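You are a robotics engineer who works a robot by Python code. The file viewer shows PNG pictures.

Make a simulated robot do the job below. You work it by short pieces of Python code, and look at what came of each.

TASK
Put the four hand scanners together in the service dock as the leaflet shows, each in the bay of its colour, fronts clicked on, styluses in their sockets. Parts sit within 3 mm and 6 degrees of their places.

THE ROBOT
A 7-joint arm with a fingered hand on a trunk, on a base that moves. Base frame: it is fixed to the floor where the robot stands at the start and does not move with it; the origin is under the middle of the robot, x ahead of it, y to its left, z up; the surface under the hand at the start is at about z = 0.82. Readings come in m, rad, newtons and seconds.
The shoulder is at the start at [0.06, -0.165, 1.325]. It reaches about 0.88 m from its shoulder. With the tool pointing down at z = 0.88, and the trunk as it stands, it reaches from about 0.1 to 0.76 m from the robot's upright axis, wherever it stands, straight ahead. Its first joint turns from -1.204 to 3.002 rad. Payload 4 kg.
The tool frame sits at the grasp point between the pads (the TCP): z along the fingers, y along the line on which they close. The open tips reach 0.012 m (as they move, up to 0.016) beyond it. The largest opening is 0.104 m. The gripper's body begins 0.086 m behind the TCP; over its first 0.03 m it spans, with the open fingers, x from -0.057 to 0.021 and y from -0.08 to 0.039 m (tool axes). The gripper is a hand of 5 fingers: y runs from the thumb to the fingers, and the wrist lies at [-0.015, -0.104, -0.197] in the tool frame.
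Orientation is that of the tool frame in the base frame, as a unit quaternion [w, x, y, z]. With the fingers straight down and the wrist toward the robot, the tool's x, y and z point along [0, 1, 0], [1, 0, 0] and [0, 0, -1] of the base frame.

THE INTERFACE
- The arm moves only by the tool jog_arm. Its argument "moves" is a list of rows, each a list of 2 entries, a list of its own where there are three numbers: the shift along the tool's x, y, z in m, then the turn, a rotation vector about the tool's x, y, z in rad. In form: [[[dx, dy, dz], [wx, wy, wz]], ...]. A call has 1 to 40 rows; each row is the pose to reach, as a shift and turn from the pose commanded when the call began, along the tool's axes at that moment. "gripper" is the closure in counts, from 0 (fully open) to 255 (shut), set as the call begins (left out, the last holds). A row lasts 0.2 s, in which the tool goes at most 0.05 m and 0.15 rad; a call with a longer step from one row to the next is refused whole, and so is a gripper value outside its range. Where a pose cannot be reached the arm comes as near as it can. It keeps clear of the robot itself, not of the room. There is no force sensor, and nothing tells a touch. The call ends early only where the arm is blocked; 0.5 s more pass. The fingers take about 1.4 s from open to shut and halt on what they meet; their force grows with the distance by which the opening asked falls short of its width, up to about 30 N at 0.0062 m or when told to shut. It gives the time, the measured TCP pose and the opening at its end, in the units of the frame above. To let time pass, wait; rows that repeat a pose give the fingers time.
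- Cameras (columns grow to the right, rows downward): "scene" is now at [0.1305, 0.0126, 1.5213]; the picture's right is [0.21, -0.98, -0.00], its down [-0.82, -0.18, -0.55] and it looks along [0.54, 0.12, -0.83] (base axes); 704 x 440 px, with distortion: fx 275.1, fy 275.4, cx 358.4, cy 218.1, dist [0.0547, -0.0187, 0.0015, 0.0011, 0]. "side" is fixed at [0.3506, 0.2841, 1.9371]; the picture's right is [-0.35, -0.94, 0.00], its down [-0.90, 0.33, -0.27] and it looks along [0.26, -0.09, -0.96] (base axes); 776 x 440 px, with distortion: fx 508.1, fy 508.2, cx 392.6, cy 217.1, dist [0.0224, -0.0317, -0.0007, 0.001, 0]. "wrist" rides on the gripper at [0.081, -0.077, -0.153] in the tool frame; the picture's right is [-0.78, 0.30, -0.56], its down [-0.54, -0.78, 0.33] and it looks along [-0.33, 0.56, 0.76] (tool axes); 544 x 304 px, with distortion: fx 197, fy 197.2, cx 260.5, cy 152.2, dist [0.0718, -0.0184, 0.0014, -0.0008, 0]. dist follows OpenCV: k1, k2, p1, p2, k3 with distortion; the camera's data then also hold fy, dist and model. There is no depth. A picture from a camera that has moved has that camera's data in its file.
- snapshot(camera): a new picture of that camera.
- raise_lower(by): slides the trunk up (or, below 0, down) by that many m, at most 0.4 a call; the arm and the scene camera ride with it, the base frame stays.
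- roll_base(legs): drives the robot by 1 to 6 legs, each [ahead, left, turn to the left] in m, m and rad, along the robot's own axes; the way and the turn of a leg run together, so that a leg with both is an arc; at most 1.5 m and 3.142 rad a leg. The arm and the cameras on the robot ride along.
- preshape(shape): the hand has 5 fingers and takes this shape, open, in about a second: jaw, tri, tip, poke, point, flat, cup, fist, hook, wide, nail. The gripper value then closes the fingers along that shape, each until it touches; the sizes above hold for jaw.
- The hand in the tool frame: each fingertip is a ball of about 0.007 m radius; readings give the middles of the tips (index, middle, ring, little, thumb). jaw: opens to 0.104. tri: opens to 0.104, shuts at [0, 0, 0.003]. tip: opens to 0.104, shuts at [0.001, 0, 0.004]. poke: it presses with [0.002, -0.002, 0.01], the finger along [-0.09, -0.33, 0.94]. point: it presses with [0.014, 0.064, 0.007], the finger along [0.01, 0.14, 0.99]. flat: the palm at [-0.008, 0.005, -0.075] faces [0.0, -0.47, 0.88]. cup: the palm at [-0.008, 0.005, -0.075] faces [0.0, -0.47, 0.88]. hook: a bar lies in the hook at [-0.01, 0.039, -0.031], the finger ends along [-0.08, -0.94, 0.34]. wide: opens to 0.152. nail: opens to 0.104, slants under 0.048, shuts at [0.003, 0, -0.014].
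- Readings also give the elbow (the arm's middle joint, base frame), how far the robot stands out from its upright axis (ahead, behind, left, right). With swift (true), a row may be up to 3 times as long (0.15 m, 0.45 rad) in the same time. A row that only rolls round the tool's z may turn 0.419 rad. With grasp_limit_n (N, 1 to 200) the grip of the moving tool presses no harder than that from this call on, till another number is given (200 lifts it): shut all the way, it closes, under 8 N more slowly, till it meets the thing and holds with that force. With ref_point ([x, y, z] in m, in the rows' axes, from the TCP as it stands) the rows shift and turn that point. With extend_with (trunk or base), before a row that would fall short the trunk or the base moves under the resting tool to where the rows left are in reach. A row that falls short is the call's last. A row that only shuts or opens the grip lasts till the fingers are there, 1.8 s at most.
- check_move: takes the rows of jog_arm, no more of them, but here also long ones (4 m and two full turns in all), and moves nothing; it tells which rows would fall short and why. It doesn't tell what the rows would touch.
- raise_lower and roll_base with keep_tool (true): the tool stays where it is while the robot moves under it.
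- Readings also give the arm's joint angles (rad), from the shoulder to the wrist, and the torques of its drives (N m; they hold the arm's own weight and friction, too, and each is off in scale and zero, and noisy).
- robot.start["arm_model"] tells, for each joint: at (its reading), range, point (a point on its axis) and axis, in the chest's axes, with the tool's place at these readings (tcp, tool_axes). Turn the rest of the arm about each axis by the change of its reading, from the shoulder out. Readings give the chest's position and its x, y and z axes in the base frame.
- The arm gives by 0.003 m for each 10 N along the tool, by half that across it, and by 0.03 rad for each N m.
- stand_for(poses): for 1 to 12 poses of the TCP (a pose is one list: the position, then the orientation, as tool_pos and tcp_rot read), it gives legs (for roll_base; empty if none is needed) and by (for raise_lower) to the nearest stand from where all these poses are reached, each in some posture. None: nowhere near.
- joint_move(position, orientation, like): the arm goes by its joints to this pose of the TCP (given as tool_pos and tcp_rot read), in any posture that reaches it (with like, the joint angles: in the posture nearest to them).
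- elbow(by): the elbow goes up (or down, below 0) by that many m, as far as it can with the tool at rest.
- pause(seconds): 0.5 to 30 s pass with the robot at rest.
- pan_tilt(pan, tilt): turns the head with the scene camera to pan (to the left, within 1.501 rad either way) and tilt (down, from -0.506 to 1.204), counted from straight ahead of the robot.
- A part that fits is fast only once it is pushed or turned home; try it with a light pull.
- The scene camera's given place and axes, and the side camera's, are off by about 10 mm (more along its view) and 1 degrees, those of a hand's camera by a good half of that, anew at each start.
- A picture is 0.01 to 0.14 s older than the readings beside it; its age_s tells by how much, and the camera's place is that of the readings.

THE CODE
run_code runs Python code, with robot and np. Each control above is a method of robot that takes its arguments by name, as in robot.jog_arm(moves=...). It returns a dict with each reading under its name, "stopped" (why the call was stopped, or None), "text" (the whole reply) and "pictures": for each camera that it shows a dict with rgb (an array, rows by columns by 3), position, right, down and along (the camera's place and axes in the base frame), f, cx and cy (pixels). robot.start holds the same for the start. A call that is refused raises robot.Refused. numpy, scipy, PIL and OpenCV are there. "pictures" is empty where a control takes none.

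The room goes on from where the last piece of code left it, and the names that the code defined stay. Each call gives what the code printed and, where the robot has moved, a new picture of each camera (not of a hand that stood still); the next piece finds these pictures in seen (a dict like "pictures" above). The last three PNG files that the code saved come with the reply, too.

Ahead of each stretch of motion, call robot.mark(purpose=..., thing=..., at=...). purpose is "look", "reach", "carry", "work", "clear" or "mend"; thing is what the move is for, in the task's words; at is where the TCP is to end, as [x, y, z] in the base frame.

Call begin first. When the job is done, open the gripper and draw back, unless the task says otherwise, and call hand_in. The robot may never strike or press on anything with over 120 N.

Request:
begin()

```text
The code runs in /workdir/runs/start0.
clock: 0.0
tool_pos: [0.4859, -0.1258, 1.1002]
tcp_rot: [-0.001, 0.707, 0.707, 0.0]
finger_gap: 0.1036
shape: jaw
fingertips: [[0.0061, 0.0588, 0.0031], [-0.0113, 0.0598, 0.0035], [-0.0281, 0.0591, 0.0], [-0.0426, 0.0577, -0.0187], [-0.0008, -0.059, 0.0021]]
joint angles: [1.408, 0.979, -1.482, 2.25, 0.85, -1.407, 1.312]
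joint torques: [11.22, 0.11, 4.96, 0.23, -0.96, 0.25, -0.03]
elbow: [0.2627, -0.4379, 1.294]
trunk travel left (down, up): [-0.82, 0.09]
robot x, y, heading: [-0.0034, 0.0002, 0.002]
stands out: [0.562, 0.24, 0.24, 0.505]
chest position: [0.0025, -0.0036, 1.3256]
chest axes: [[1.0, 0.0, -0.0022], [0.0, 1.0, 0.0028], [0.0022, -0.0028, 1.0]]
head pan, tilt: [0.215, 0.984]
at 0 s; pictures: scene, wrist, side
```

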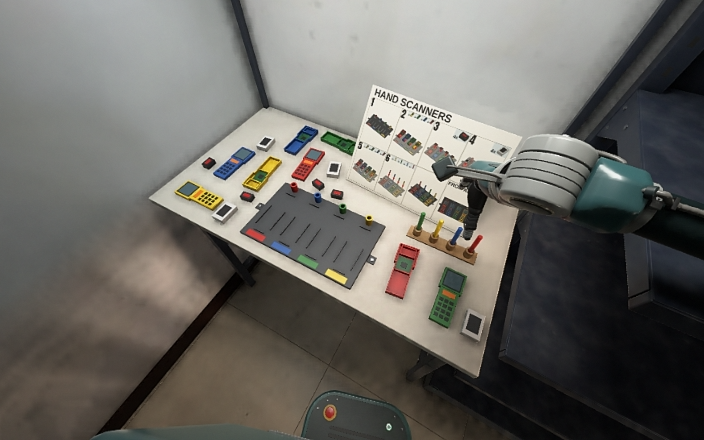

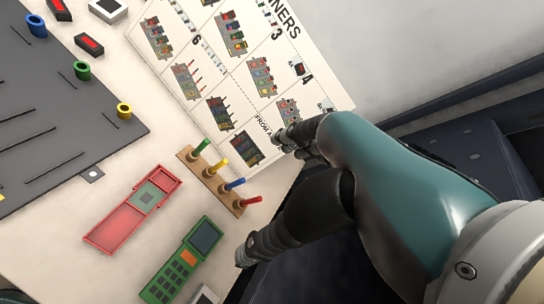

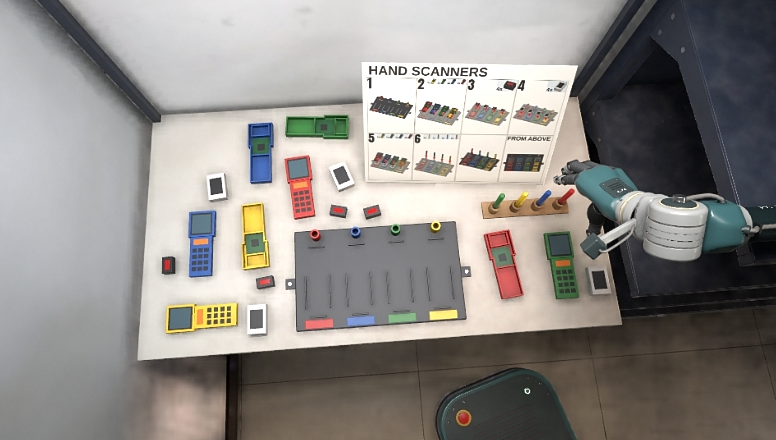

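```python
import cv2, numpy as np
from PIL import Image
print(robot.start.keys())
print(robot.start['arm_model'])
P=robot.start['pictures']
for k,v in P.items():
    print(k,{a:(b if a!='rgb' else b.shape) for a,b in v.items()})
def crop(img,x0,y0,x1,y1,s,name):
    c=img[y0:y1,x0:x1]
    c=cv2.resize(c,None,fx=s,fy=s,interpolation=cv2.INTER_CUBIC)
    Image.fromarray(c).save(name)
crop(P['side']['rgb'],355,55,585,190,6,'a.png')
crop(P['side']['rgb'],140,100,400,345,5,'b.png')
crop(P['side']['rgb'],380,170,630,335,5,'c.png')
```

```text
dict_keys(['stopped', 'text', 'clock', 'tool_pos', 'tcp_rot', 'finger_gap', 'shape', 'fingertips', 'joint angles', 'joint torques', 'elbow', 'trunk travel left (down, up)', 'robot x, y, heading', 'stands out', 'chest position', 'chest axes', 'head pan, tilt', 'pictures', 'arm_model'])
{'at': [1.409, 0.97913, -1.48178, 2.24921, 0.84945, -1.40761, 1.31161], 'range': [[-1.15192, 2.96706], [-0.40143, 2.56563], [-2.56563, 2.56563], [0.03491, 2.51327], [-2.86234, 2.86234], [-2.00713, 2.00713], [-3.00197, 3.00197]], 'point': [[0.057, -0.0913, 0.0003], [0.057, -0.1613, 0.0005], [0.1132, -0.246, -0.0083], [0.2609, -0.4325, -0.0298], [0.3107, -0.3408, -0.0297], [0.3762, -0.1333, -0.0256], [0.4094, -0.1336, -0.0694]], 'axis': [[0.0, -1.0, 0.0028], [-0.1589, -0.0027, -0.9873], [0.5507, -0.8302, -0.0863], [0.0855, -0.0468, 0.9952], [0.3008, 0.9535, 0.019], [0.7697, -0.2545, 0.5855], [0.6045, -0.0044, -0.7966]], 'slides': [False, False, False, False, False, False, False], 'tcp': [0.4813, -0.1194, -0.2226], 'tool_axes': [[0.0012, 1.0, -0.0046], [1.0, -0.0011, 0.0034], [0.0034, -0.0046, -1.0]]}
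scene {'position': array([0.1305, 0.0126, 1.5213]), 'right': array([ 0.2122, -0.9772, -0.0032]), 'down': array([-0.8154, -0.1753, -0.5518]), 'along': array([ 0.5386,  0.1197, -0.834 ]), 'f': 275.1, 'cx': 358.4, 'cy': 218.1, 'fy': 275.4, 'dist': array([ 0.0547, -0.0187,  0.0015,  0.0011,  0.    ]), 'model': 'radial', 'age_s': 0.033, 'rgb': (440, 704, 3)}
wrist {'position': array([ 0.4095, -0.0428,  1.2529]), 'right': array([ 0.2944, -0.777 ,  0.5566]), 'down': array([-0.7776, -0.5332, -0.3332]), 'along': array([ 0.5556, -0.3347, -0.7611]), 'f': 197.0, 'cx': 260.5, 'cy': 152.2, 'fy': 197.2, 'dist': array([ 0.0718, -0.0184,  0.0014, -0.0008,  0.    ]), 'model': 'radial', 'age_s': 0.042, 'rgb': (304, 544, 3)}
side {'position': array([0.3506, 0.2841, 1.9371]), 'right': array([-0.3469, -0.9379,  0.    ]), 'down': array([-0.9022,  0.3337, -0.2732]), 'along': array([ 0.2562, -0.0948, -0.962 ]), 'f': 508.1, 'cx': 392.6, 'cy': 217.1, 'fy': 508.2, 'dist': array([ 0.0224, -0.0317, -0.0007,  0.001 ,  0.    ]), 'model': 'radial', 'age_s': 0.066, 'rgb': (440, 776, 3)}
at 0 s; pictures: a.png, b.png, c.png
```

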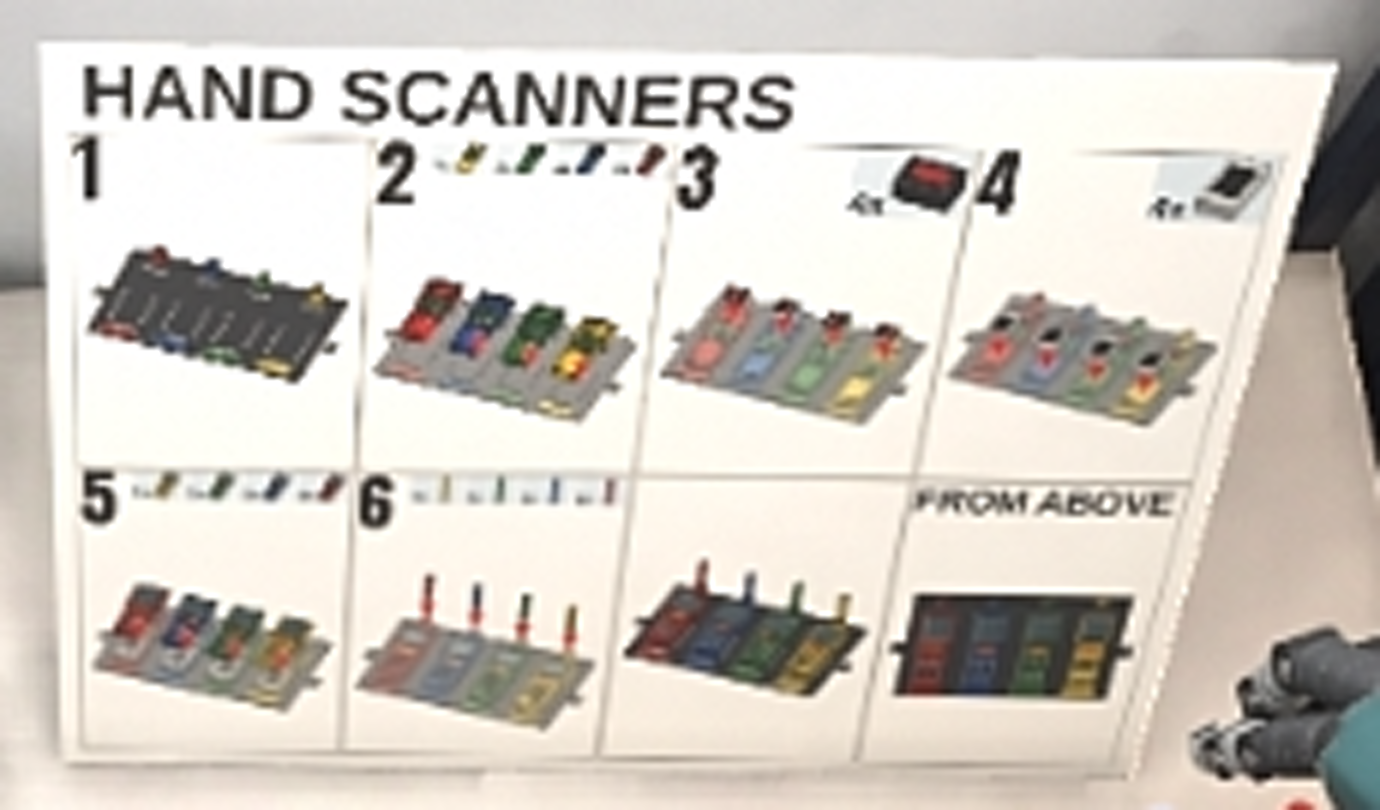

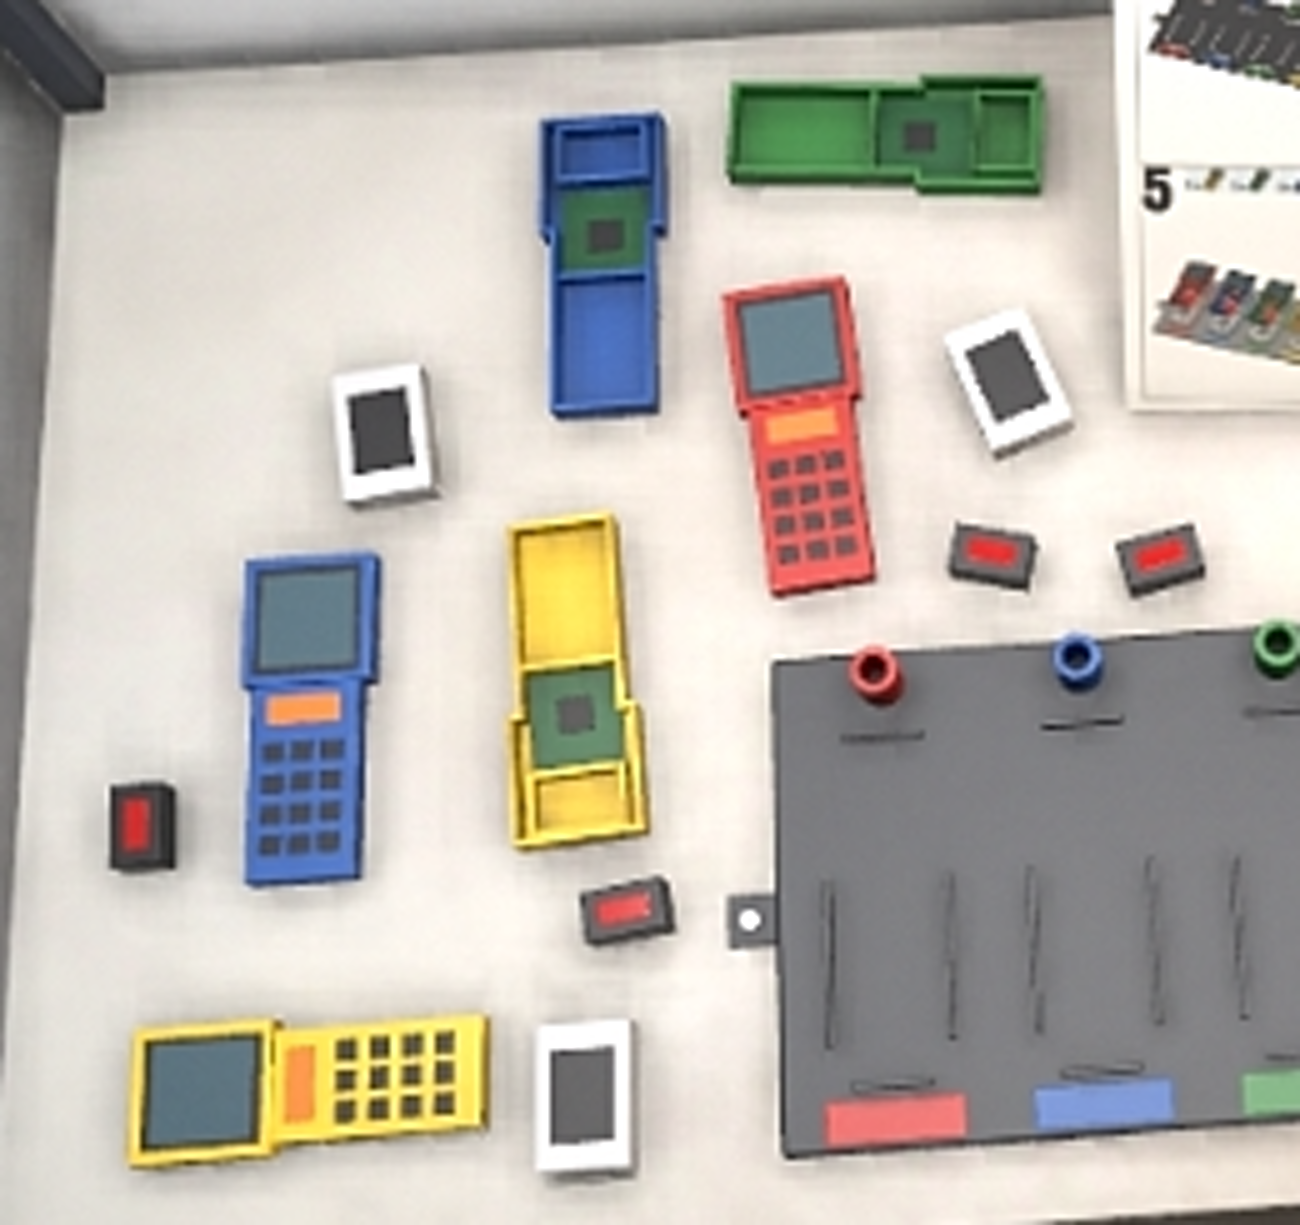

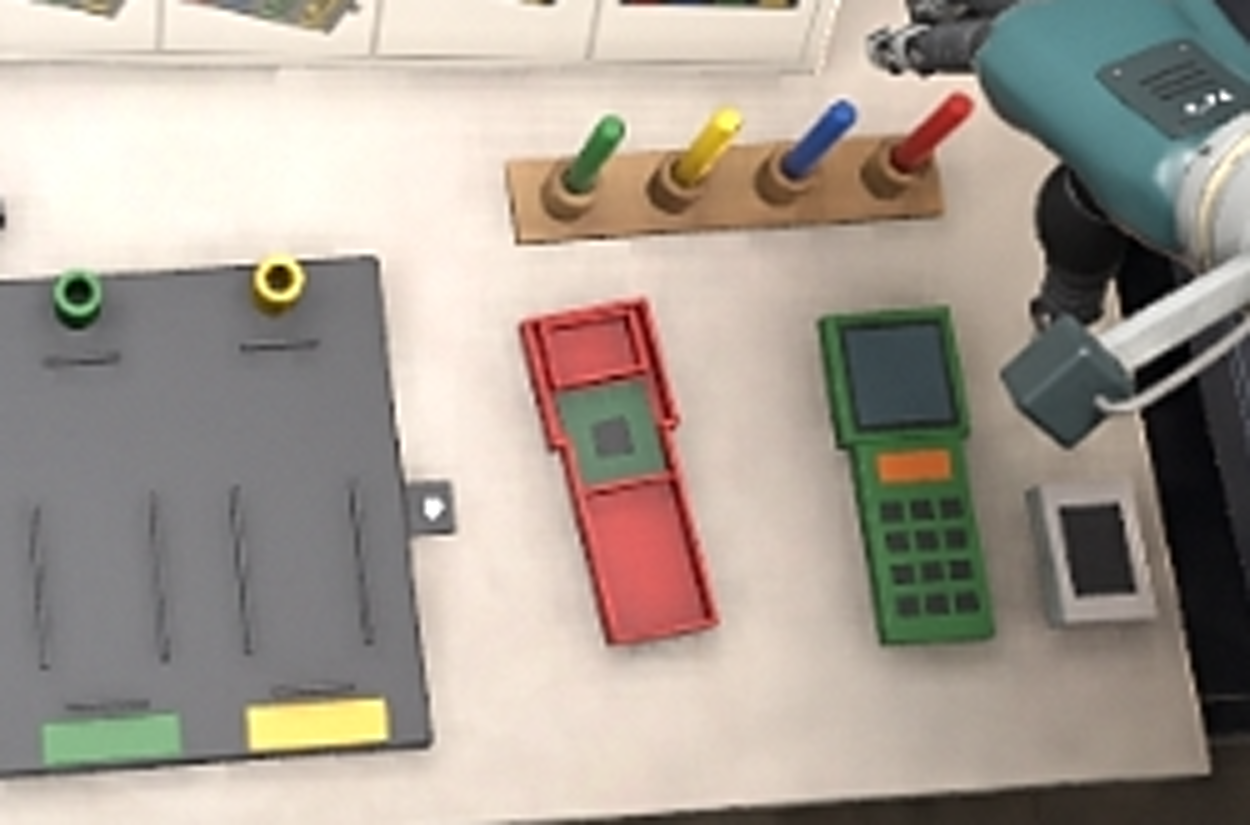

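```python
def snap(cam,n=1):
    acc=None
    for i in range(n):
        r=robot.snapshot(camera=cam)
        p=r['pictures'][cam]
        acc=p['rgb'].astype(np.float32) if acc is None else acc+p['rgb']
    p=dict(p); p['rgb']=np.clip(acc/n+0.5,0,255).astype(np.uint8)
    return p
S0={c:snap(c,8) for c in ['scene','side','wrist']}
crop(S0['scene']['rgb'],140,80,400,300,5,'a.png')
crop(S0['scene']['rgb'],330,70,540,380,4,'b.png')
crop(S0['wrist']['rgb'],0,0,380,304,4,'c.png')
print(robot.snapshot(camera='side').keys())
```

```text
dict_keys(['stopped', 'text', 'taken', 'pictures'])
at 0 s; pictures: a.png, b.png, c.png
```

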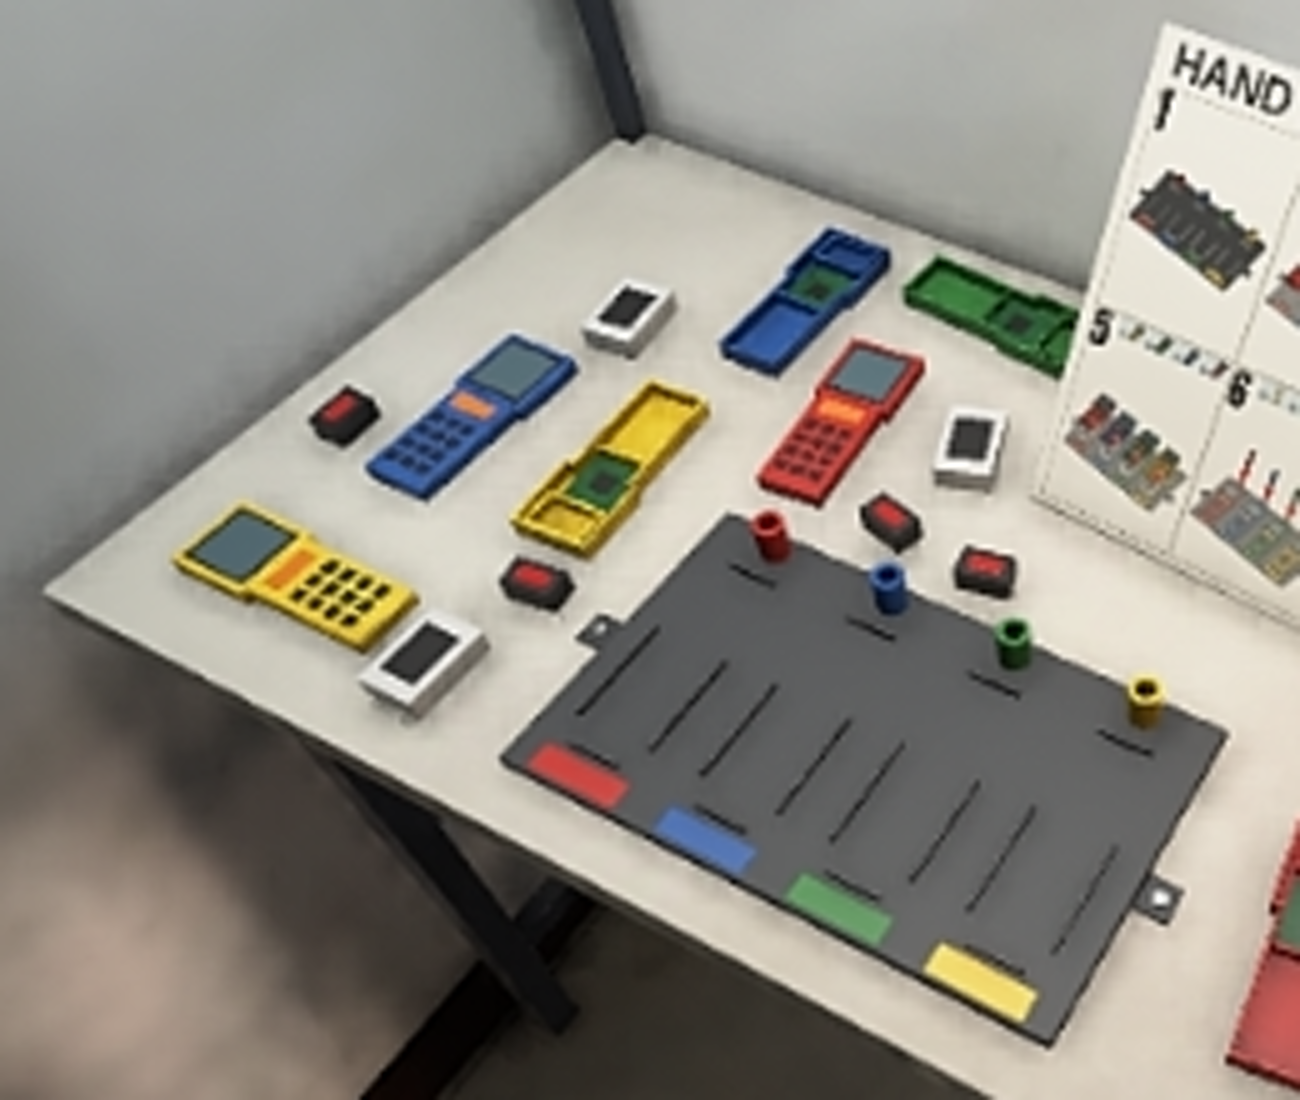

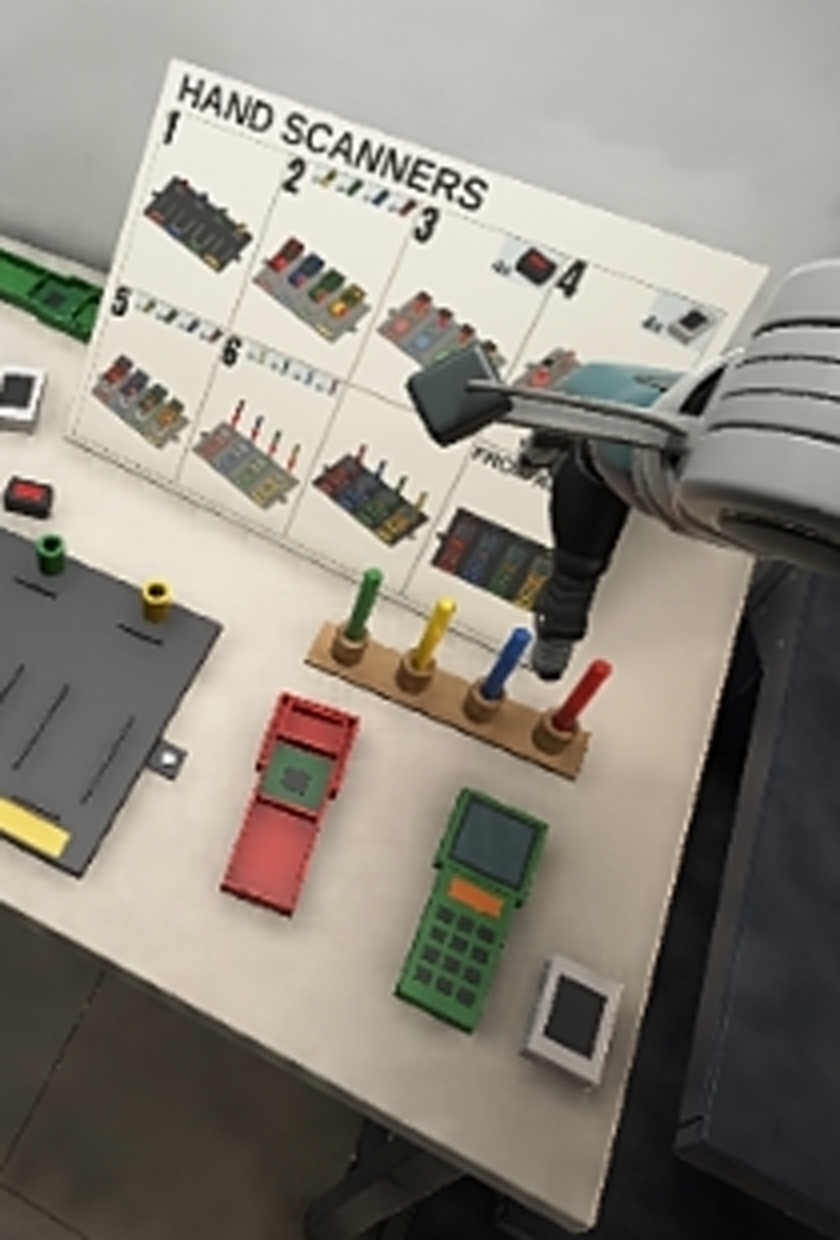

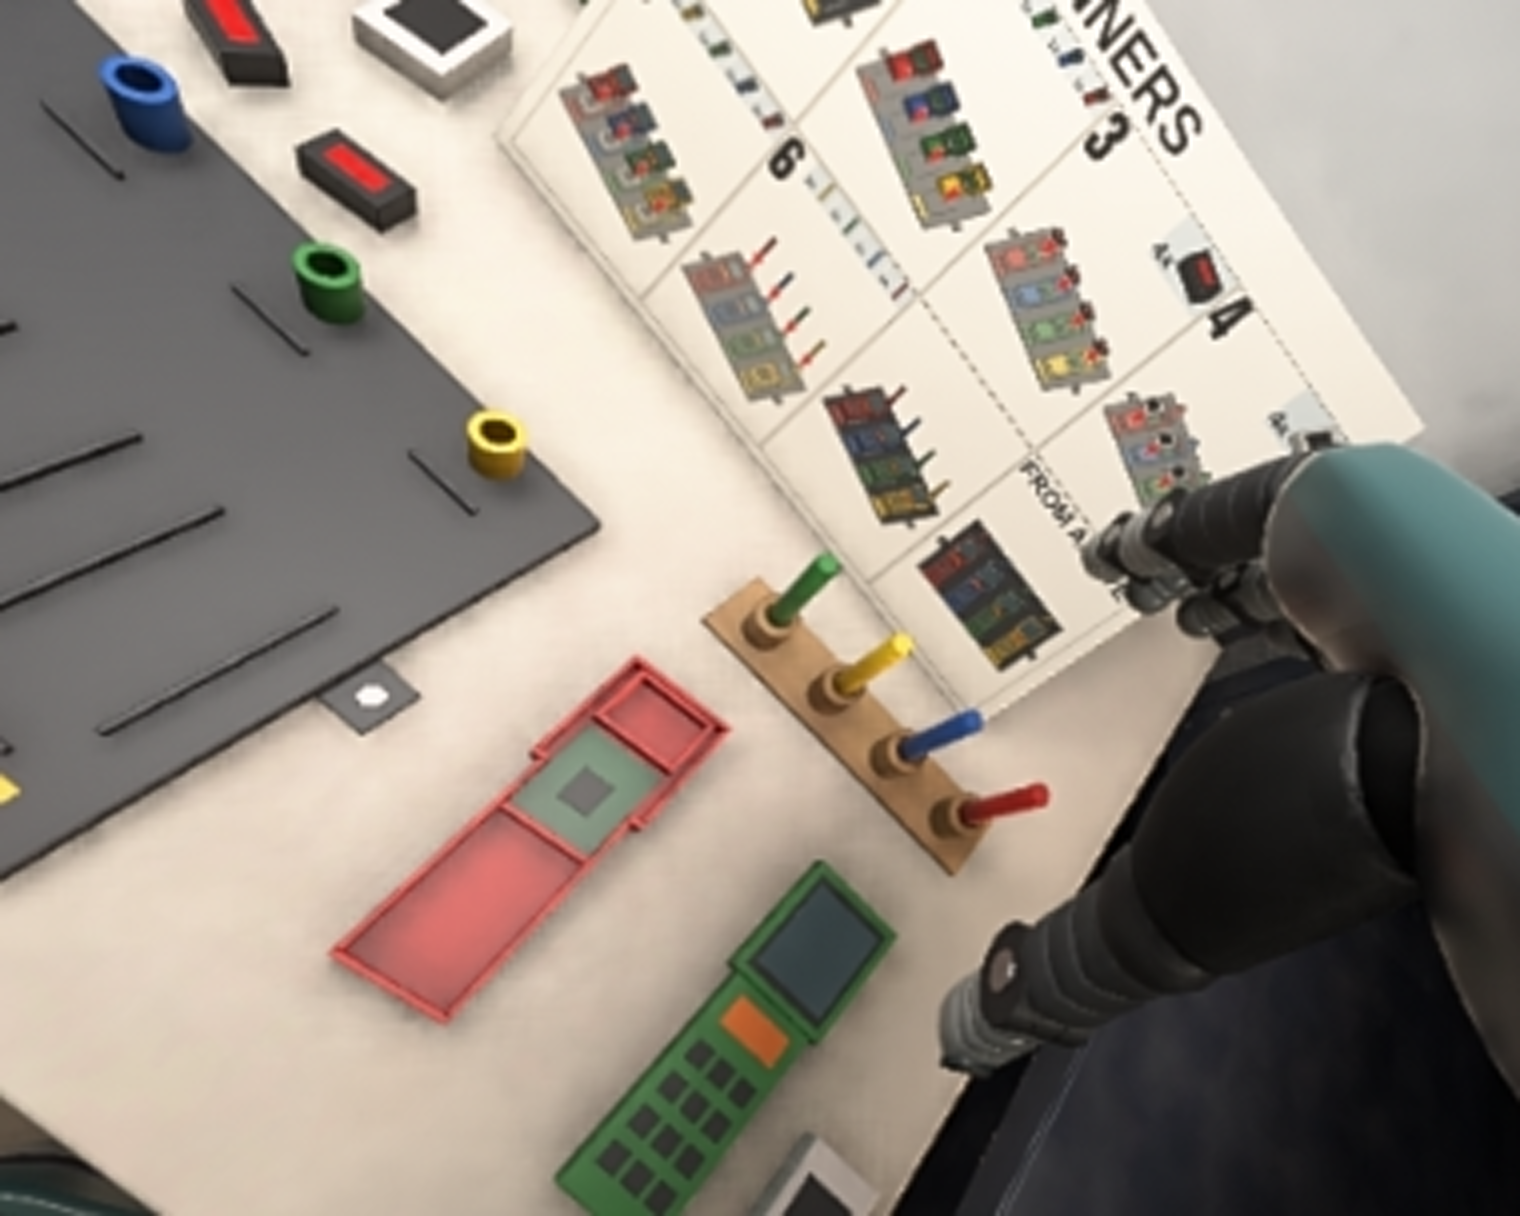

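```python
from scipy.spatial.transform import Rotation as Rot
from scipy.optimize import least_squares
class Cam:
    def __init__(s,p):
        s.C=np.array(p['position'],float)
        R=np.stack([p['right'],p['down'],p['along']],1).astype(float)
        U,_,V=np.linalg.svd(R); s.R=U@V
        s.K=np.array([[p['f'],0,p['cx']],[0,p['fy'],p['cy']],[0,0,1.]]); s.d=np.array(p['dist'],float); s.img=p['rgb']
    def copy(s):
        import copy; return copy.copy(s)
    def adj(s,x):  # correction in camera axes: shift, rotvec
        c=s.copy(); c.C=s.C+s.R@x[:3]; c.R=s.R@Rot.from_rotvec(x[3:6]).as_matrix(); return c
    def proj(s,X):
        X=np.asarray(X,float); q=(X-s.C)@s.R
        x=q[...,0]/q[...,2]; y=q[...,1]/q[...,2]; r2=x*x+y*y; k1,k2,p1,p2,k3=s.d
        r2c=np.minimum(r2,3.2)
        f=1+k1*r2c+k2*r2c*r2c
        xd=x*f+2*p1*x*y+p2*(r2+2*x*x); yd=y*f+p1*(r2+2*y*y)+2*p2*x*y
        return np.stack([s.K[0,0]*xd+s.K[0,2],s.K[1,1]*yd+s.K[1,2]],-1)
    def ray(s,uv):
        uv=np.asarray(uv,float).reshape(-1,1,2)
        n=cv2.undistortPointsIter(uv,s.K,s.d,None,None,(cv2.TERM_CRITERIA_COUNT|cv2.TERM_CRITERIA_EPS,50,1e-9)).reshape(-1,2)
        d=np.c_[n,np.ones(len(n))]@s.R.T
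        return d/np.linalg.norm(d,axis=1,keepdims=True)
    def onz(s,uv,z):
        d=s.ray(uv); t=(z-s.C[2])/d[:,2]
        return (s.C+d*t[:,None]).squeeze()
def tri(obs):
    A=np.zeros((3,3));b=np.zeros(3)
    for c,uv in obs:
        d=c.ray(uv)[0]; M=np.eye(3)-np.outer(d,d); A+=M; b+=M@c.C
    X=np.linalg.solve(A,b)
    return X,[np.round(c.proj(X)-uv,1) for c,uv in obs]
C0={k:Cam(v) for k,v in S0.items()}
def u(px,py,x0,y0,s): return np.array([x0+(px+.5)/s-.5,y0+(py+.5)/s-.5])
sb=lambda x,y:u(x,y,140,100,5); sc=lambda x,y:u(x,y,380,170,5)
ca=lambda x,y:u(x,y,140,80,5); cb=lambda x,y:u(x,y,330,70,4); wc=lambda x,y:u(x,y,0,0,4)
pts={'screwL':dict(side=sb(749,919),scene=ca(602,629)),
'screwR':dict(side=sc(434,508),scene=ca(1160,898),wrist=wc(371,695)),
'sockR':dict(side=sb(874,668),scene=ca(768,521)),
'sockB':dict(side=sb(1077,655),scene=ca(888,574),wrist=wc(133,76)),
'sockG':dict(side=sb(1278,642),scene=ca(1014,630),wrist=wc(325,265)),
'sockY':dict(side=sc(279,278),scene=ca(1146,689),wrist=wc(497,431)),
'chipR':dict(side=sc(613,436),scene=cb(296,778),wrist=wc(585,792)),
'chipY':dict(side=sb(575,714),scene=ca(601,483)),
'chipB':dict(side=sb(604,236),scene=ca(816,287)),
'chipG':dict(side=sb(919,136),scene=ca(1020,323)),
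'orG':dict(side=sc(913,466),scene=cb(476,897),wrist=wc(755,1032)),
'orR':dict(side=sb(801,425),scene=ca(843,411)),
'orB':dict(side=sb(303,708),scene=ca(474,405)),
'orY':dict(side=sb(300,1083),scene=ca(291,569)),
'styG':dict(side=sc(611,127),scene=cb(373,575),wrist=wc(826,565)),
'styY':dict(side=sc(728,120),scene=cb(447,605),wrist=wc(901,644)),
'styB':dict(side=sc(843,112),scene=cb(521,635),wrist=wc(972,721)),
'styR':dict(side=sc(960,104),scene=cb(602,667),wrist=wc(1038,796)),
'dockFR':dict(side=sc(377,257),scene=ca(1227,733),wrist=wc(599,521)),
'leafBL':dict(side=sb(1130,408),scene=ca(1034,495),wrist=wc(497,135)),
'leafTL':dict(side=u(40,43,355,55,6),scene=cb(172,58)),
'leafTR':dict(side=u(1337,63,355,55,6),scene=cb(769,267),wrist=wc(1423,427)),
'leafBR':dict(side=u(1135,778,355,55,6),wrist=wc(975,725)),
}
for k,o in pts.items():
    X,r=tri([(C0[c],uv) for c,uv in o.items()]); print(k,np.round(X,4),r)
```

```text
screwL [0.591  0.4468 0.7814] [array([-0.4,  0.9]), array([ 0.6, -0.3])]
screwR [0.4896 0.0525 0.7605] [array([-1.5, -3.4]), array([-0.1, -1.3]), array([-4.2,  6.1])]
sockR [0.6737 0.3543 0.8182] [array([-0.3,  0.5]), array([ 0.3, -0.2])]
sockB [0.6536 0.2625 0.8305] [array([-0.1, -3.9]), array([ 0.6, -4. ]), array([-10.1,   8.2])]
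sockG [0.6308 0.1743 0.822 ] [array([-0.1, -4.2]), array([ 0.4, -3.4]), array([-8.7,  7.4])]
sockY [0.6081 0.0843 0.813 ] [array([-0.1, -4.6]), array([ 0.4, -2.9]), array([-7.7,  6.7])]
chipR [ 0.4938 -0.0455  0.7516] [array([-0.3, -4.1]), array([0.1, 0.1]), array([-4.3,  3.3])]
chipY [0.7079 0.4945 0.7873] [array([-0.7,  1.4]), array([ 1. , -0.5])]
chipB [0.9355 0.4135 0.7869] [array([-0.4,  0.6]), array([ 0.4, -0.2])]
chipG [0.9397 0.2505 0.7764] [array([ 0., -0.]), array([-0.,  0.])]
orG [ 0.4274 -0.1784  0.7558] [array([ 3.4, -3.7]), array([0.2, 1. ]), array([-5.5, -0.5])]
orR [0.8095 0.3517 0.7872] [array([-0.1,  0.2]), array([ 0.1, -0.1])]
orB [0.7518 0.6089 0.7956] [array([-0.6,  1.2]), array([ 0.8, -0.4])]
orY [0.5842 0.6518 0.8007] [array([-0.8,  2.1]), array([ 1.4, -0.7])]
styG [ 0.6047 -0.0702  0.8837] [array([ 2.5, -5.2]), array([ 0.7, -2.5]), array([-8.7,  4.3])]
styY [ 0.5888 -0.121   0.8851] [array([ 3.7, -5.3]), array([ 0.6, -2.5]), array([-8.8,  3.7])]
styB [ 0.5714 -0.1693  0.8905] [array([ 5. , -4.7]), array([ 0.7, -2.6]), array([-9.2,  2.5])]
styR [ 0.5534 -0.2167  0.897 ] [array([ 6.1, -3.9]), array([ 0.2, -2.8]), array([-8.6,  1.8])]
dockFR [0.6101 0.0304 0.7761] [array([-0.1, -4.6]), array([ 0.5, -2.8]), array([-6.9,  6.2])]
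leafBL [0.7686 0.194  0.7999] [array([ 1.6, -4.7]), array([ 0.8, -4.4]), array([-9.8,  6.2])]
leafTL [0.9098 0.1422 1.0501] [array([ 0.7, -0.8]), array([-0.6,  0.3])]
leafTR [ 0.7302 -0.2463  1.0859] [array([8.5, 0.4]), array([ 0.2, -5.3]), array([-9.5,  0.3])]
leafBR [ 0.5919 -0.1793  0.8699] [array([ 6.8, -3.5]), array([-7. , -2.2])]
at 0 s; pictures: none, as the robot has not moved
```

```python
groups={'screw':['screwL','screwR'],'sock':['sockR','sockB','sockG','sockY'],'chip':['chipR','chipY','chipB','chipG'],'or':['orG','orR','orB','orY'],'sty':['styG','styY','styB','styR'],'lb':['leafBL','leafBR'],'lt':['leafTL','leafTR']}
names=list(pts); cn=['side','scene','wrist']
X0=np.array([tri([(C0[c],uv) for c,uv in pts[k].items()])[0] for k in names])
sig={'side':(0.010,0.0175),'scene':(0.010,0.0175),'wrist':(0.006,0.010)}
def res(x):
    cams={c:C0[c].adj(x[6*i:6*i+6]) for i,c in enumerate(cn)}
    X=x[18:].reshape(-1,3); r=[]
    for k,Xk in zip(names,X):
        for c,uv in pts[k].items(): r+=list((cams[c].proj(Xk)-uv)/0.35)
    for i,c in enumerate(cn):
        r+=list(x[6*i:6*i+3]/(sig[c][0]*np.array([1,1,1.5])))+list(x[6*i+3:6*i+6]/sig[c][1])
    for g in groups.values():
        z=np.array([X[names.index(k),2] for k in g]); r+=list((z-z.mean())/0.0003)
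    return np.array(r)
s=least_squares(res,np.r_[np.zeros(18),X0.ravel()],loss='soft_l1')
print(s.cost); print(np.round(s.x[:18].reshape(3,6),4))
C1={c:C0[c].adj(s.x[6*i:6*i+6]) for i,c in enumerate(cn)}
XX=dict(zip(names,s.x[18:].reshape(-1,3)))
for k in names: print(k,np.round(XX[k],4),[np.round(C1[c].proj(XX[k])-uv,1) for c,uv in pts[k].items()])
cov=np.linalg.inv(s.jac.T@s.jac); print(np.sqrt(np.diag(cov))[:24].round(4))
```

```text
18.754824096583064
[[ 0.0048 -0.0025 -0.0059  0.0133  0.0156  0.0021]
 [-0.0025 -0.0015  0.0051  0.0265  0.0227  0.0003]
 [-0.0011  0.0005 -0.0001 -0.006  -0.0044 -0.0165]]
screwL [0.5923 0.4127 0.8288] [array([ 0.1, -0.1]), array([-0.2, -0.1])]
screwR [0.4813 0.0383 0.8289] [array([-0.4, -0.1]), array([ 0.1, -0.1]), array([-0. ,  0.4])]
sockR [0.6717 0.3251 0.8623] [array([-0.1, -0. ]), array([0.1, 0.2])]
sockB [0.6459 0.2399 0.8623] [array([-0.2,  0.1]), array([-0.1,  0.2]), array([0.2, 0. ])]
sockG [0.6206 0.1537 0.8622] [array([ 0.3, -0. ]), array([-0. ,  0.1]), array([-0. , -0.2])]
sockY [0.5956 0.0683 0.8622] [array([ 0.2, -0.1]), array([ 0.1, -0.2]), array([-0.2, -0. ])]
chipR [ 0.4817 -0.0492  0.8341] [array([0.2, 0.1]), array([-0. ,  0.1]), array([ 0. , -0.2])]
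chipY [0.7057 0.4578 0.8341] [array([-0.1,  0.3]), array([ 0.4, -0.3])]
chipB [0.9253 0.3798 0.8341] [array([-0.2, -0. ]), array([0.2, 0.5])]
chipG [0.9231 0.2231 0.8341] [array([ 0.2, -0. ]), array([-0.3, -0.1])]
orG [ 0.4222 -0.1676  0.8384] [array([0.5, 0.1]), array([-0.1,  0. ]), array([-0. , -0.2])]
orR [0.8006 0.3208 0.8384] [array([ 0.1, -0.1]), array([-0.2,  0. ])]
orB [0.7497 0.5685 0.8384] [array([ 0. , -0.1]), array([-0.1,  0.1])]
orY [0.5899 0.6114 0.8384] [array([-0.1,  0.1]), array([ 0.2, -0. ])]
styG [ 0.5933 -0.0755  0.9261] [array([-0.1,  0.2]), array([ 0.2, -0. ]), array([ 0. , -0.1])]
styY [ 0.5792 -0.1235  0.9262] [array([-0.1, -0. ]), array([-0.1, -0.1]), array([0. , 0.2])]
styB [ 0.5652 -0.171   0.9262] [array([0., 0.]), array([0.2, 0. ]), array([-0.1, -0.1])]
styR [ 0.5508 -0.219   0.9261] [array([-0. ,  0.2]), array([-0.1,  0.2]), array([ 0.3, -0.2])]
dockFR [0.5954 0.0182 0.8346] [array([-0.1,  0.1]), array([ 0. , -0.7]), array([0. , 0.2])]
leafBL [0.7584 0.1746 0.8319] [array([ 0.3, -0.3]), array([-0.3, -0.1]), array([-0.2,  0.1])]
leafTL [0.8985 0.1238 1.0866] [array([ 0.1, -0.1]), array([-0.1,  0. ])]
leafTR [ 0.747  -0.2648  1.0867] [array([-0.4,  0. ]), array([0.2, 0.1]), array([0.1, 0.1])]
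leafBR [ 0.6075 -0.2116  0.832 ] [array([-0.1, -0.5]), array([-0.2,  0.6])]
[0.0079 0.0078 0.0136 0.0088 0.0062 0.0098 0.0059 0.0058 0.0081 0.0057
 0.0074 0.0085 0.0052 0.0051 0.0082 0.0076 0.0073 0.0084 0.0103 0.0104
 0.0143 0.0079 0.0058 0.0143]
at 0 s; pictures: none, as the robot has not moved
```

```python
d=XX['sockR']-XX['sockY']; yawD=np.arctan2(d[1],d[0])-np.pi/2; print(np.degrees(yawD), np.linalg.norm(d)/3)
OD=(XX['screwL']+XX['screwR'])/2; print(OD,np.linalg.norm(XX['screwL']-XX['screwR']))
def Rz(a): return np.array([[np.cos(a),-np.sin(a),0],[np.sin(a),np.cos(a),0],[0,0,1.]])
def ortho(cam,cen,yaw,z,w,h,res=0.0005,grid=0.01,img=None,lab=5):
    # picture up = local +x, picture left = local +y
    W=int(w/res);H=int(h/res)
    jj,ii=np.meshgrid(np.arange(W),np.arange(H))
    lx=(H/2-ii)*res; ly=(W/2-jj)*res
    X=np.stack([cen[0]+lx*np.cos(yaw)-ly*np.sin(yaw),cen[1]+lx*np.sin(yaw)+ly*np.cos(yaw),np.full(lx.shape,z)],-1)
    uv=cam.proj(X).astype(np.float32)
    o=cv2.remap(cam.img if img is None else img,uv[...,0],uv[...,1],cv2.INTER_CUBIC)
    if grid:
        for k in range(-int(h/2/grid),int(h/2/grid)+1):
            i=int(round(H/2-k*grid/res)); L=14 if k%lab==0 else 6
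            cv2.line(o,(0,i),(L,i),(255,0,255),1);cv2.line(o,(W-L,i),(W,i),(255,0,255),1)
            if k%lab==0: cv2.putText(o,'%d'%round(k*grid*1000),(16,i+4),0,0.4,(255,0,255),1)
        for k in range(-int(w/2/grid),int(w/2/grid)+1):
            j=int(round(W/2-k*grid/res)); L=14 if k%lab==0 else 6
            cv2.line(o,(j,0),(j,L),(255,0,255),1);cv2.line(o,(j,H-L),(j,H),(255,0,255),1)
            if k%lab==0: cv2.putText(o,'%d'%round(k*grid*1000),(j-10,28),0,0.4,(255,0,255),1)
    return o
def save(o,n): Image.fromarray(o).save(n)
save(ortho(C1['side'],OD+Rz(yawD)@[0.12,0,0],yawD,0.834,1.2,0.66,res=0.0008),'a.png')
save(ortho(C1['scene'],OD+Rz(yawD)@[0.12,0,0],yawD,0.834,1.2,0.66,res=0.0008),'b.png')
```

```text
-16.507133680054295 0.08924813611661886
[0.53679088 0.22552354 0.8288488 ] 0.3904753887793471
at 0 s; pictures: a.png, b.png
```

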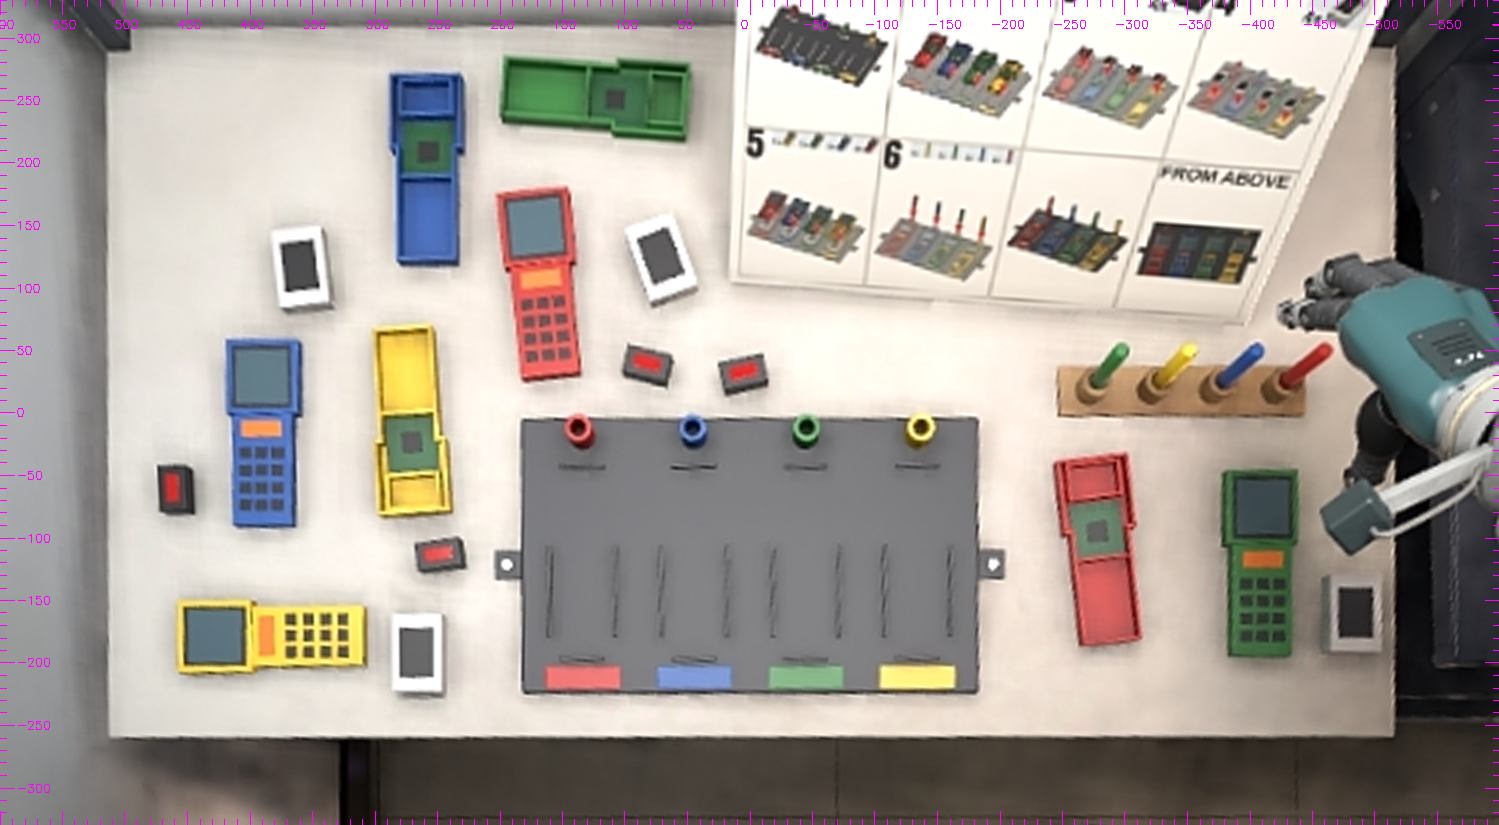

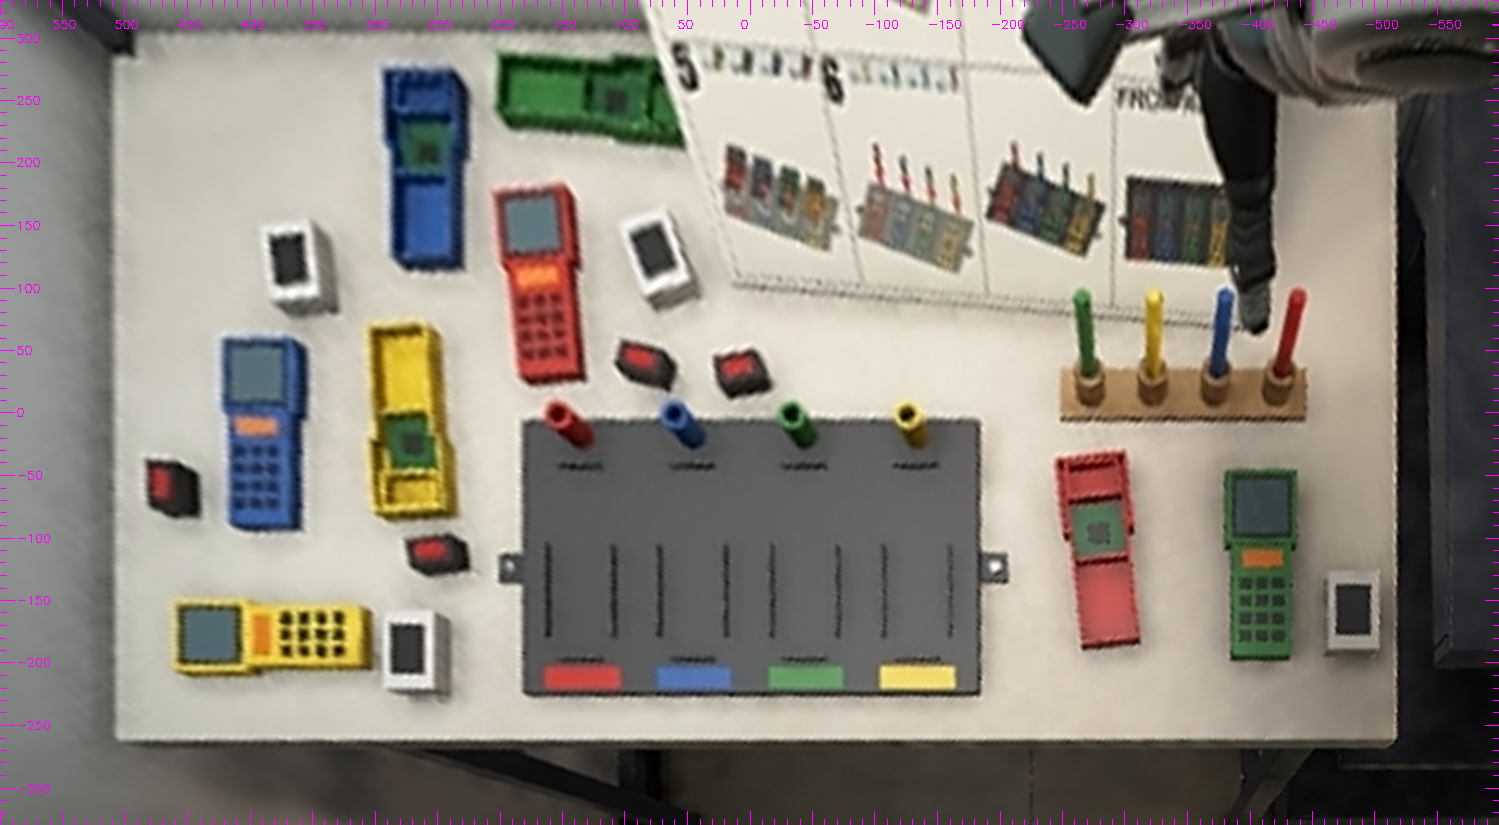

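```python
import time, os
print(os.cpu_count())
AM=robot.start['arm_model']
q_at=np.array(AM['at']); QR=np.array(AM['range']); JP=np.array(AM['point']); JA=np.array(AM['axis']); JA/=np.linalg.norm(JA,axis=1,keepdims=True)
T0p=np.array(AM['tcp']); T0R=np.array(AM['tool_axes']).T
def rodr(a,t):
    K=np.array([[0,-a[2],a[1]],[a[2],0,-a[0]],[-a[1],a[0],0]]); return np.eye(3)+np.sin(t)*K+(1-np.cos(t))*K@K
def fk(q):
    R=np.eye(3);p=np.zeros(3);P=[];A=[]
    for i in range(7):
        P.append(R@JP[i]+p);A.append(R@JA[i])
        Ri=rodr(JA[i],q[i]-q_at[i]); p=p+R@(JP[i]-Ri@JP[i]); R=R@Ri
    return R@T0p+p,R@T0R,np.array(P),np.array(A)
def ik(p,R,q0,it=60,mar=0.06):
    q=np.array(q0,float)
    for k in range(it):
        pp,RR,P,A=fk(q)
        e=np.r_[p-pp,0.25*Rot.from_matrix(R@RR.T).as_rotvec()]
        if np.linalg.norm(e)<3e-4: return q,True
        J=np.r_[np.cross(A,pp-P).T,0.25*A.T]
        W=np.ones(7)
        for _ in range(2):
            Jw=J*W; dq=W*(Jw.T@np.linalg.solve(Jw@Jw.T+2e-4*np.eye(6),e))
            W[((q<=QR[:,0]+mar+1e-6)&(dq<0))|((q>=QR[:,1]-mar-1e-6)&(dq>0))]=0
        q=np.clip(q+dq*min(1,0.4/max(abs(dq).max(),1e-9)),QR[:,0]+mar,QR[:,1]-mar)
    return q,False
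def Rtool(yaw):  # fingers down, tool y along yaw (base frame)
    y=np.array([np.cos(yaw),np.sin(yaw),0]);z=np.array([0,0,-1.]);return np.stack([np.cross(y,z),y,z],1)
print(Rtool(0))
# yaw range at places relative to the robot (chest frame), continuous sweep from yaw 0
for ch in [1.325,1.41,1.2]:
  print('chest',ch)
  for x in [0.3,0.4,0.5,0.6,0.7]:
    row=[]
    for y in [-0.55,-0.4,-0.25,-0.1,0.05,0.2,0.35]:
        p=np.array([x,y,0.84-ch]); y0=np.arctan2(y+0.165,x-0.06)
        q,ok=ik(p,Rtool(y0),q_at,150)
        if not ok: row.append('     --     ');continue
        lim=[]
        for sg in(-1,1):
            qq=q.copy();a=y0
            while abs(a-y0)<4:
                q2,ok=ik(p,Rtool(a+sg*0.1),qq,25)
                if not ok:break
                qq=q2;a+=sg*0.1
            lim.append(np.degrees(a))
        row.append('[%4.0f,%4.0f] '%tuple(lim))
    print(x,''.join(row))
```

```text
2
[[-0.  1.  0.]
 [ 1.  0.  0.]
 [ 0.  0. -1.]]
chest 1.325
0.3 [-167, -12] [-142,  19] [-100, 210] [ -65, 244] [ -78, 271] [ -46, 103] [  31, 122] 
0.4 [-186,  72] [-149, 195] [-117, 215] [ -87,  68] [ -82,  84] [ -56, 173] [  34,  97] 
0.5 [-133,  33] [-183, 109] [-137, 218] [-118, 238] [-123,  66] [ -41, 126]      --     
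0.6 [ -87,  -1] [-115,  51] [-124,  88] [-113, 110] [ -76, 102] [ -12,  74]      --     
0.7      --     [ -55,  -3] [ -71,  38] [ -57,  52] [ -22,  41]      --          --     
chest 1.41
0.3 [-207, -18] [-165,  19] [-123, 210] [ -88, 244] [-101,  99] [ -52, 183] [  36,  99] 
0.4 [-152,  43] [-218, 195] [-140, 215] [-115, 240] [-111, 261] [ -39,  81]      --     
0.5 [-110,  10] [-143,  69] [-166, 127] [-152, 157] [ -94, 129] [ -23,  97]      --     
0.6      --     [ -87,  22] [ -95,  60] [ -85,  81] [ -47,  73]      --          --     
0.7      --          --     [ -25,  -8] [ -17,  12]      --          --          --     
chest 1.2
0.3 [-161, 171] [-125, 185]      --          --     [ -38, 271] [ -29, 229] [  36, 134] 
0.4 [-175, 141] [-132, 189] [-100, 215] [ -75, 240] [ -65, 256] [ -56, 202] [  28, 120] 
0.5 [-162,  62] [-148, 167] [-120, 201] [-100, 220] [ -94, 227] [ -52, 149] [  38,  84] 
0.6 [-110,  22] [-144,  80] [-164, 129] [-142, 144] [ -99, 131] [ -35, 103]      --     
0.7      --     [ -89,  31] [ -94,  61] [ -80,  75] [ -50,  76] [  13,  41]      --
at 0 s; pictures: none, as the robot has not moved
```

```python
def D2B(u_,v_,z=0): 
    p=OD+Rz(yawD)@np.array([u_,v_,0]); p[2]=z; return p
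def B2D(p):
    r=Rz(-yawD)@(np.asarray(p)-OD); r[2]=p[2]; return r
def quat(R):
    q=Rot.from_matrix(R).as_quat(); return [float(q[3]),float(q[0]),float(q[1]),float(q[2])]
def RofQ(q): return Rot.from_quat([q[1],q[2],q[3],q[0]]).as_matrix()
def gam(o,g=0.5): return (255*(o/255.)**g).astype(np.uint8)
save(gam(ortho(C1['scene'],D2B(-0.1,0),yawD,0.0,2.0,1.4,res=0.0016,grid=0.05,lab=2)),'a.png')
save(gam(ortho(C1['side'],D2B(-0.1,0),yawD,0.0,2.0,1.4,res=0.0016,grid=0.05,lab=2)),'b.png')
save(gam(cv2.resize(S0['scene']['rgb'],None,fx=2,fy=2,interpolation=cv2.INTER_CUBIC)),'c.png')
es,r=tri([(C1['side'],np.array([463.5,417.5])),(C1['scene'],np.array([329.5,412]))]);print('estop',es,r)
key=[(0.04,-0.278,96),(0.345,0.258,90),(0.37,0.10,-2),(0.07,0.272,92),(0.06,0.459,90),(0.236,0.359,90),(-0.04,-0.48,90),(0.03,-0.408,90),(0.135,0.388,90),(0.06,-0.134,-90),(0.137,-0.42,0),(0.03,0.134,90)]
r=robot.stand_for(poses=[list(map(float,D2B(a,b,0.84)))+quat(Rtool(yawD+np.radians(c))) for a,b,c in key]); print(r['text'])
```

```text
estop [0.12876954 0.10315305 0.26052921] [array([-0.1,  0.4]), array([ 0.3, -0.3])]
legs: [[0.3, 0.3, 0.0], [0.0, 0.0, 0.262]]
by: -0.1
at 0 s; pictures: scene, wrist, side, a.png, b.png, c.png
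```

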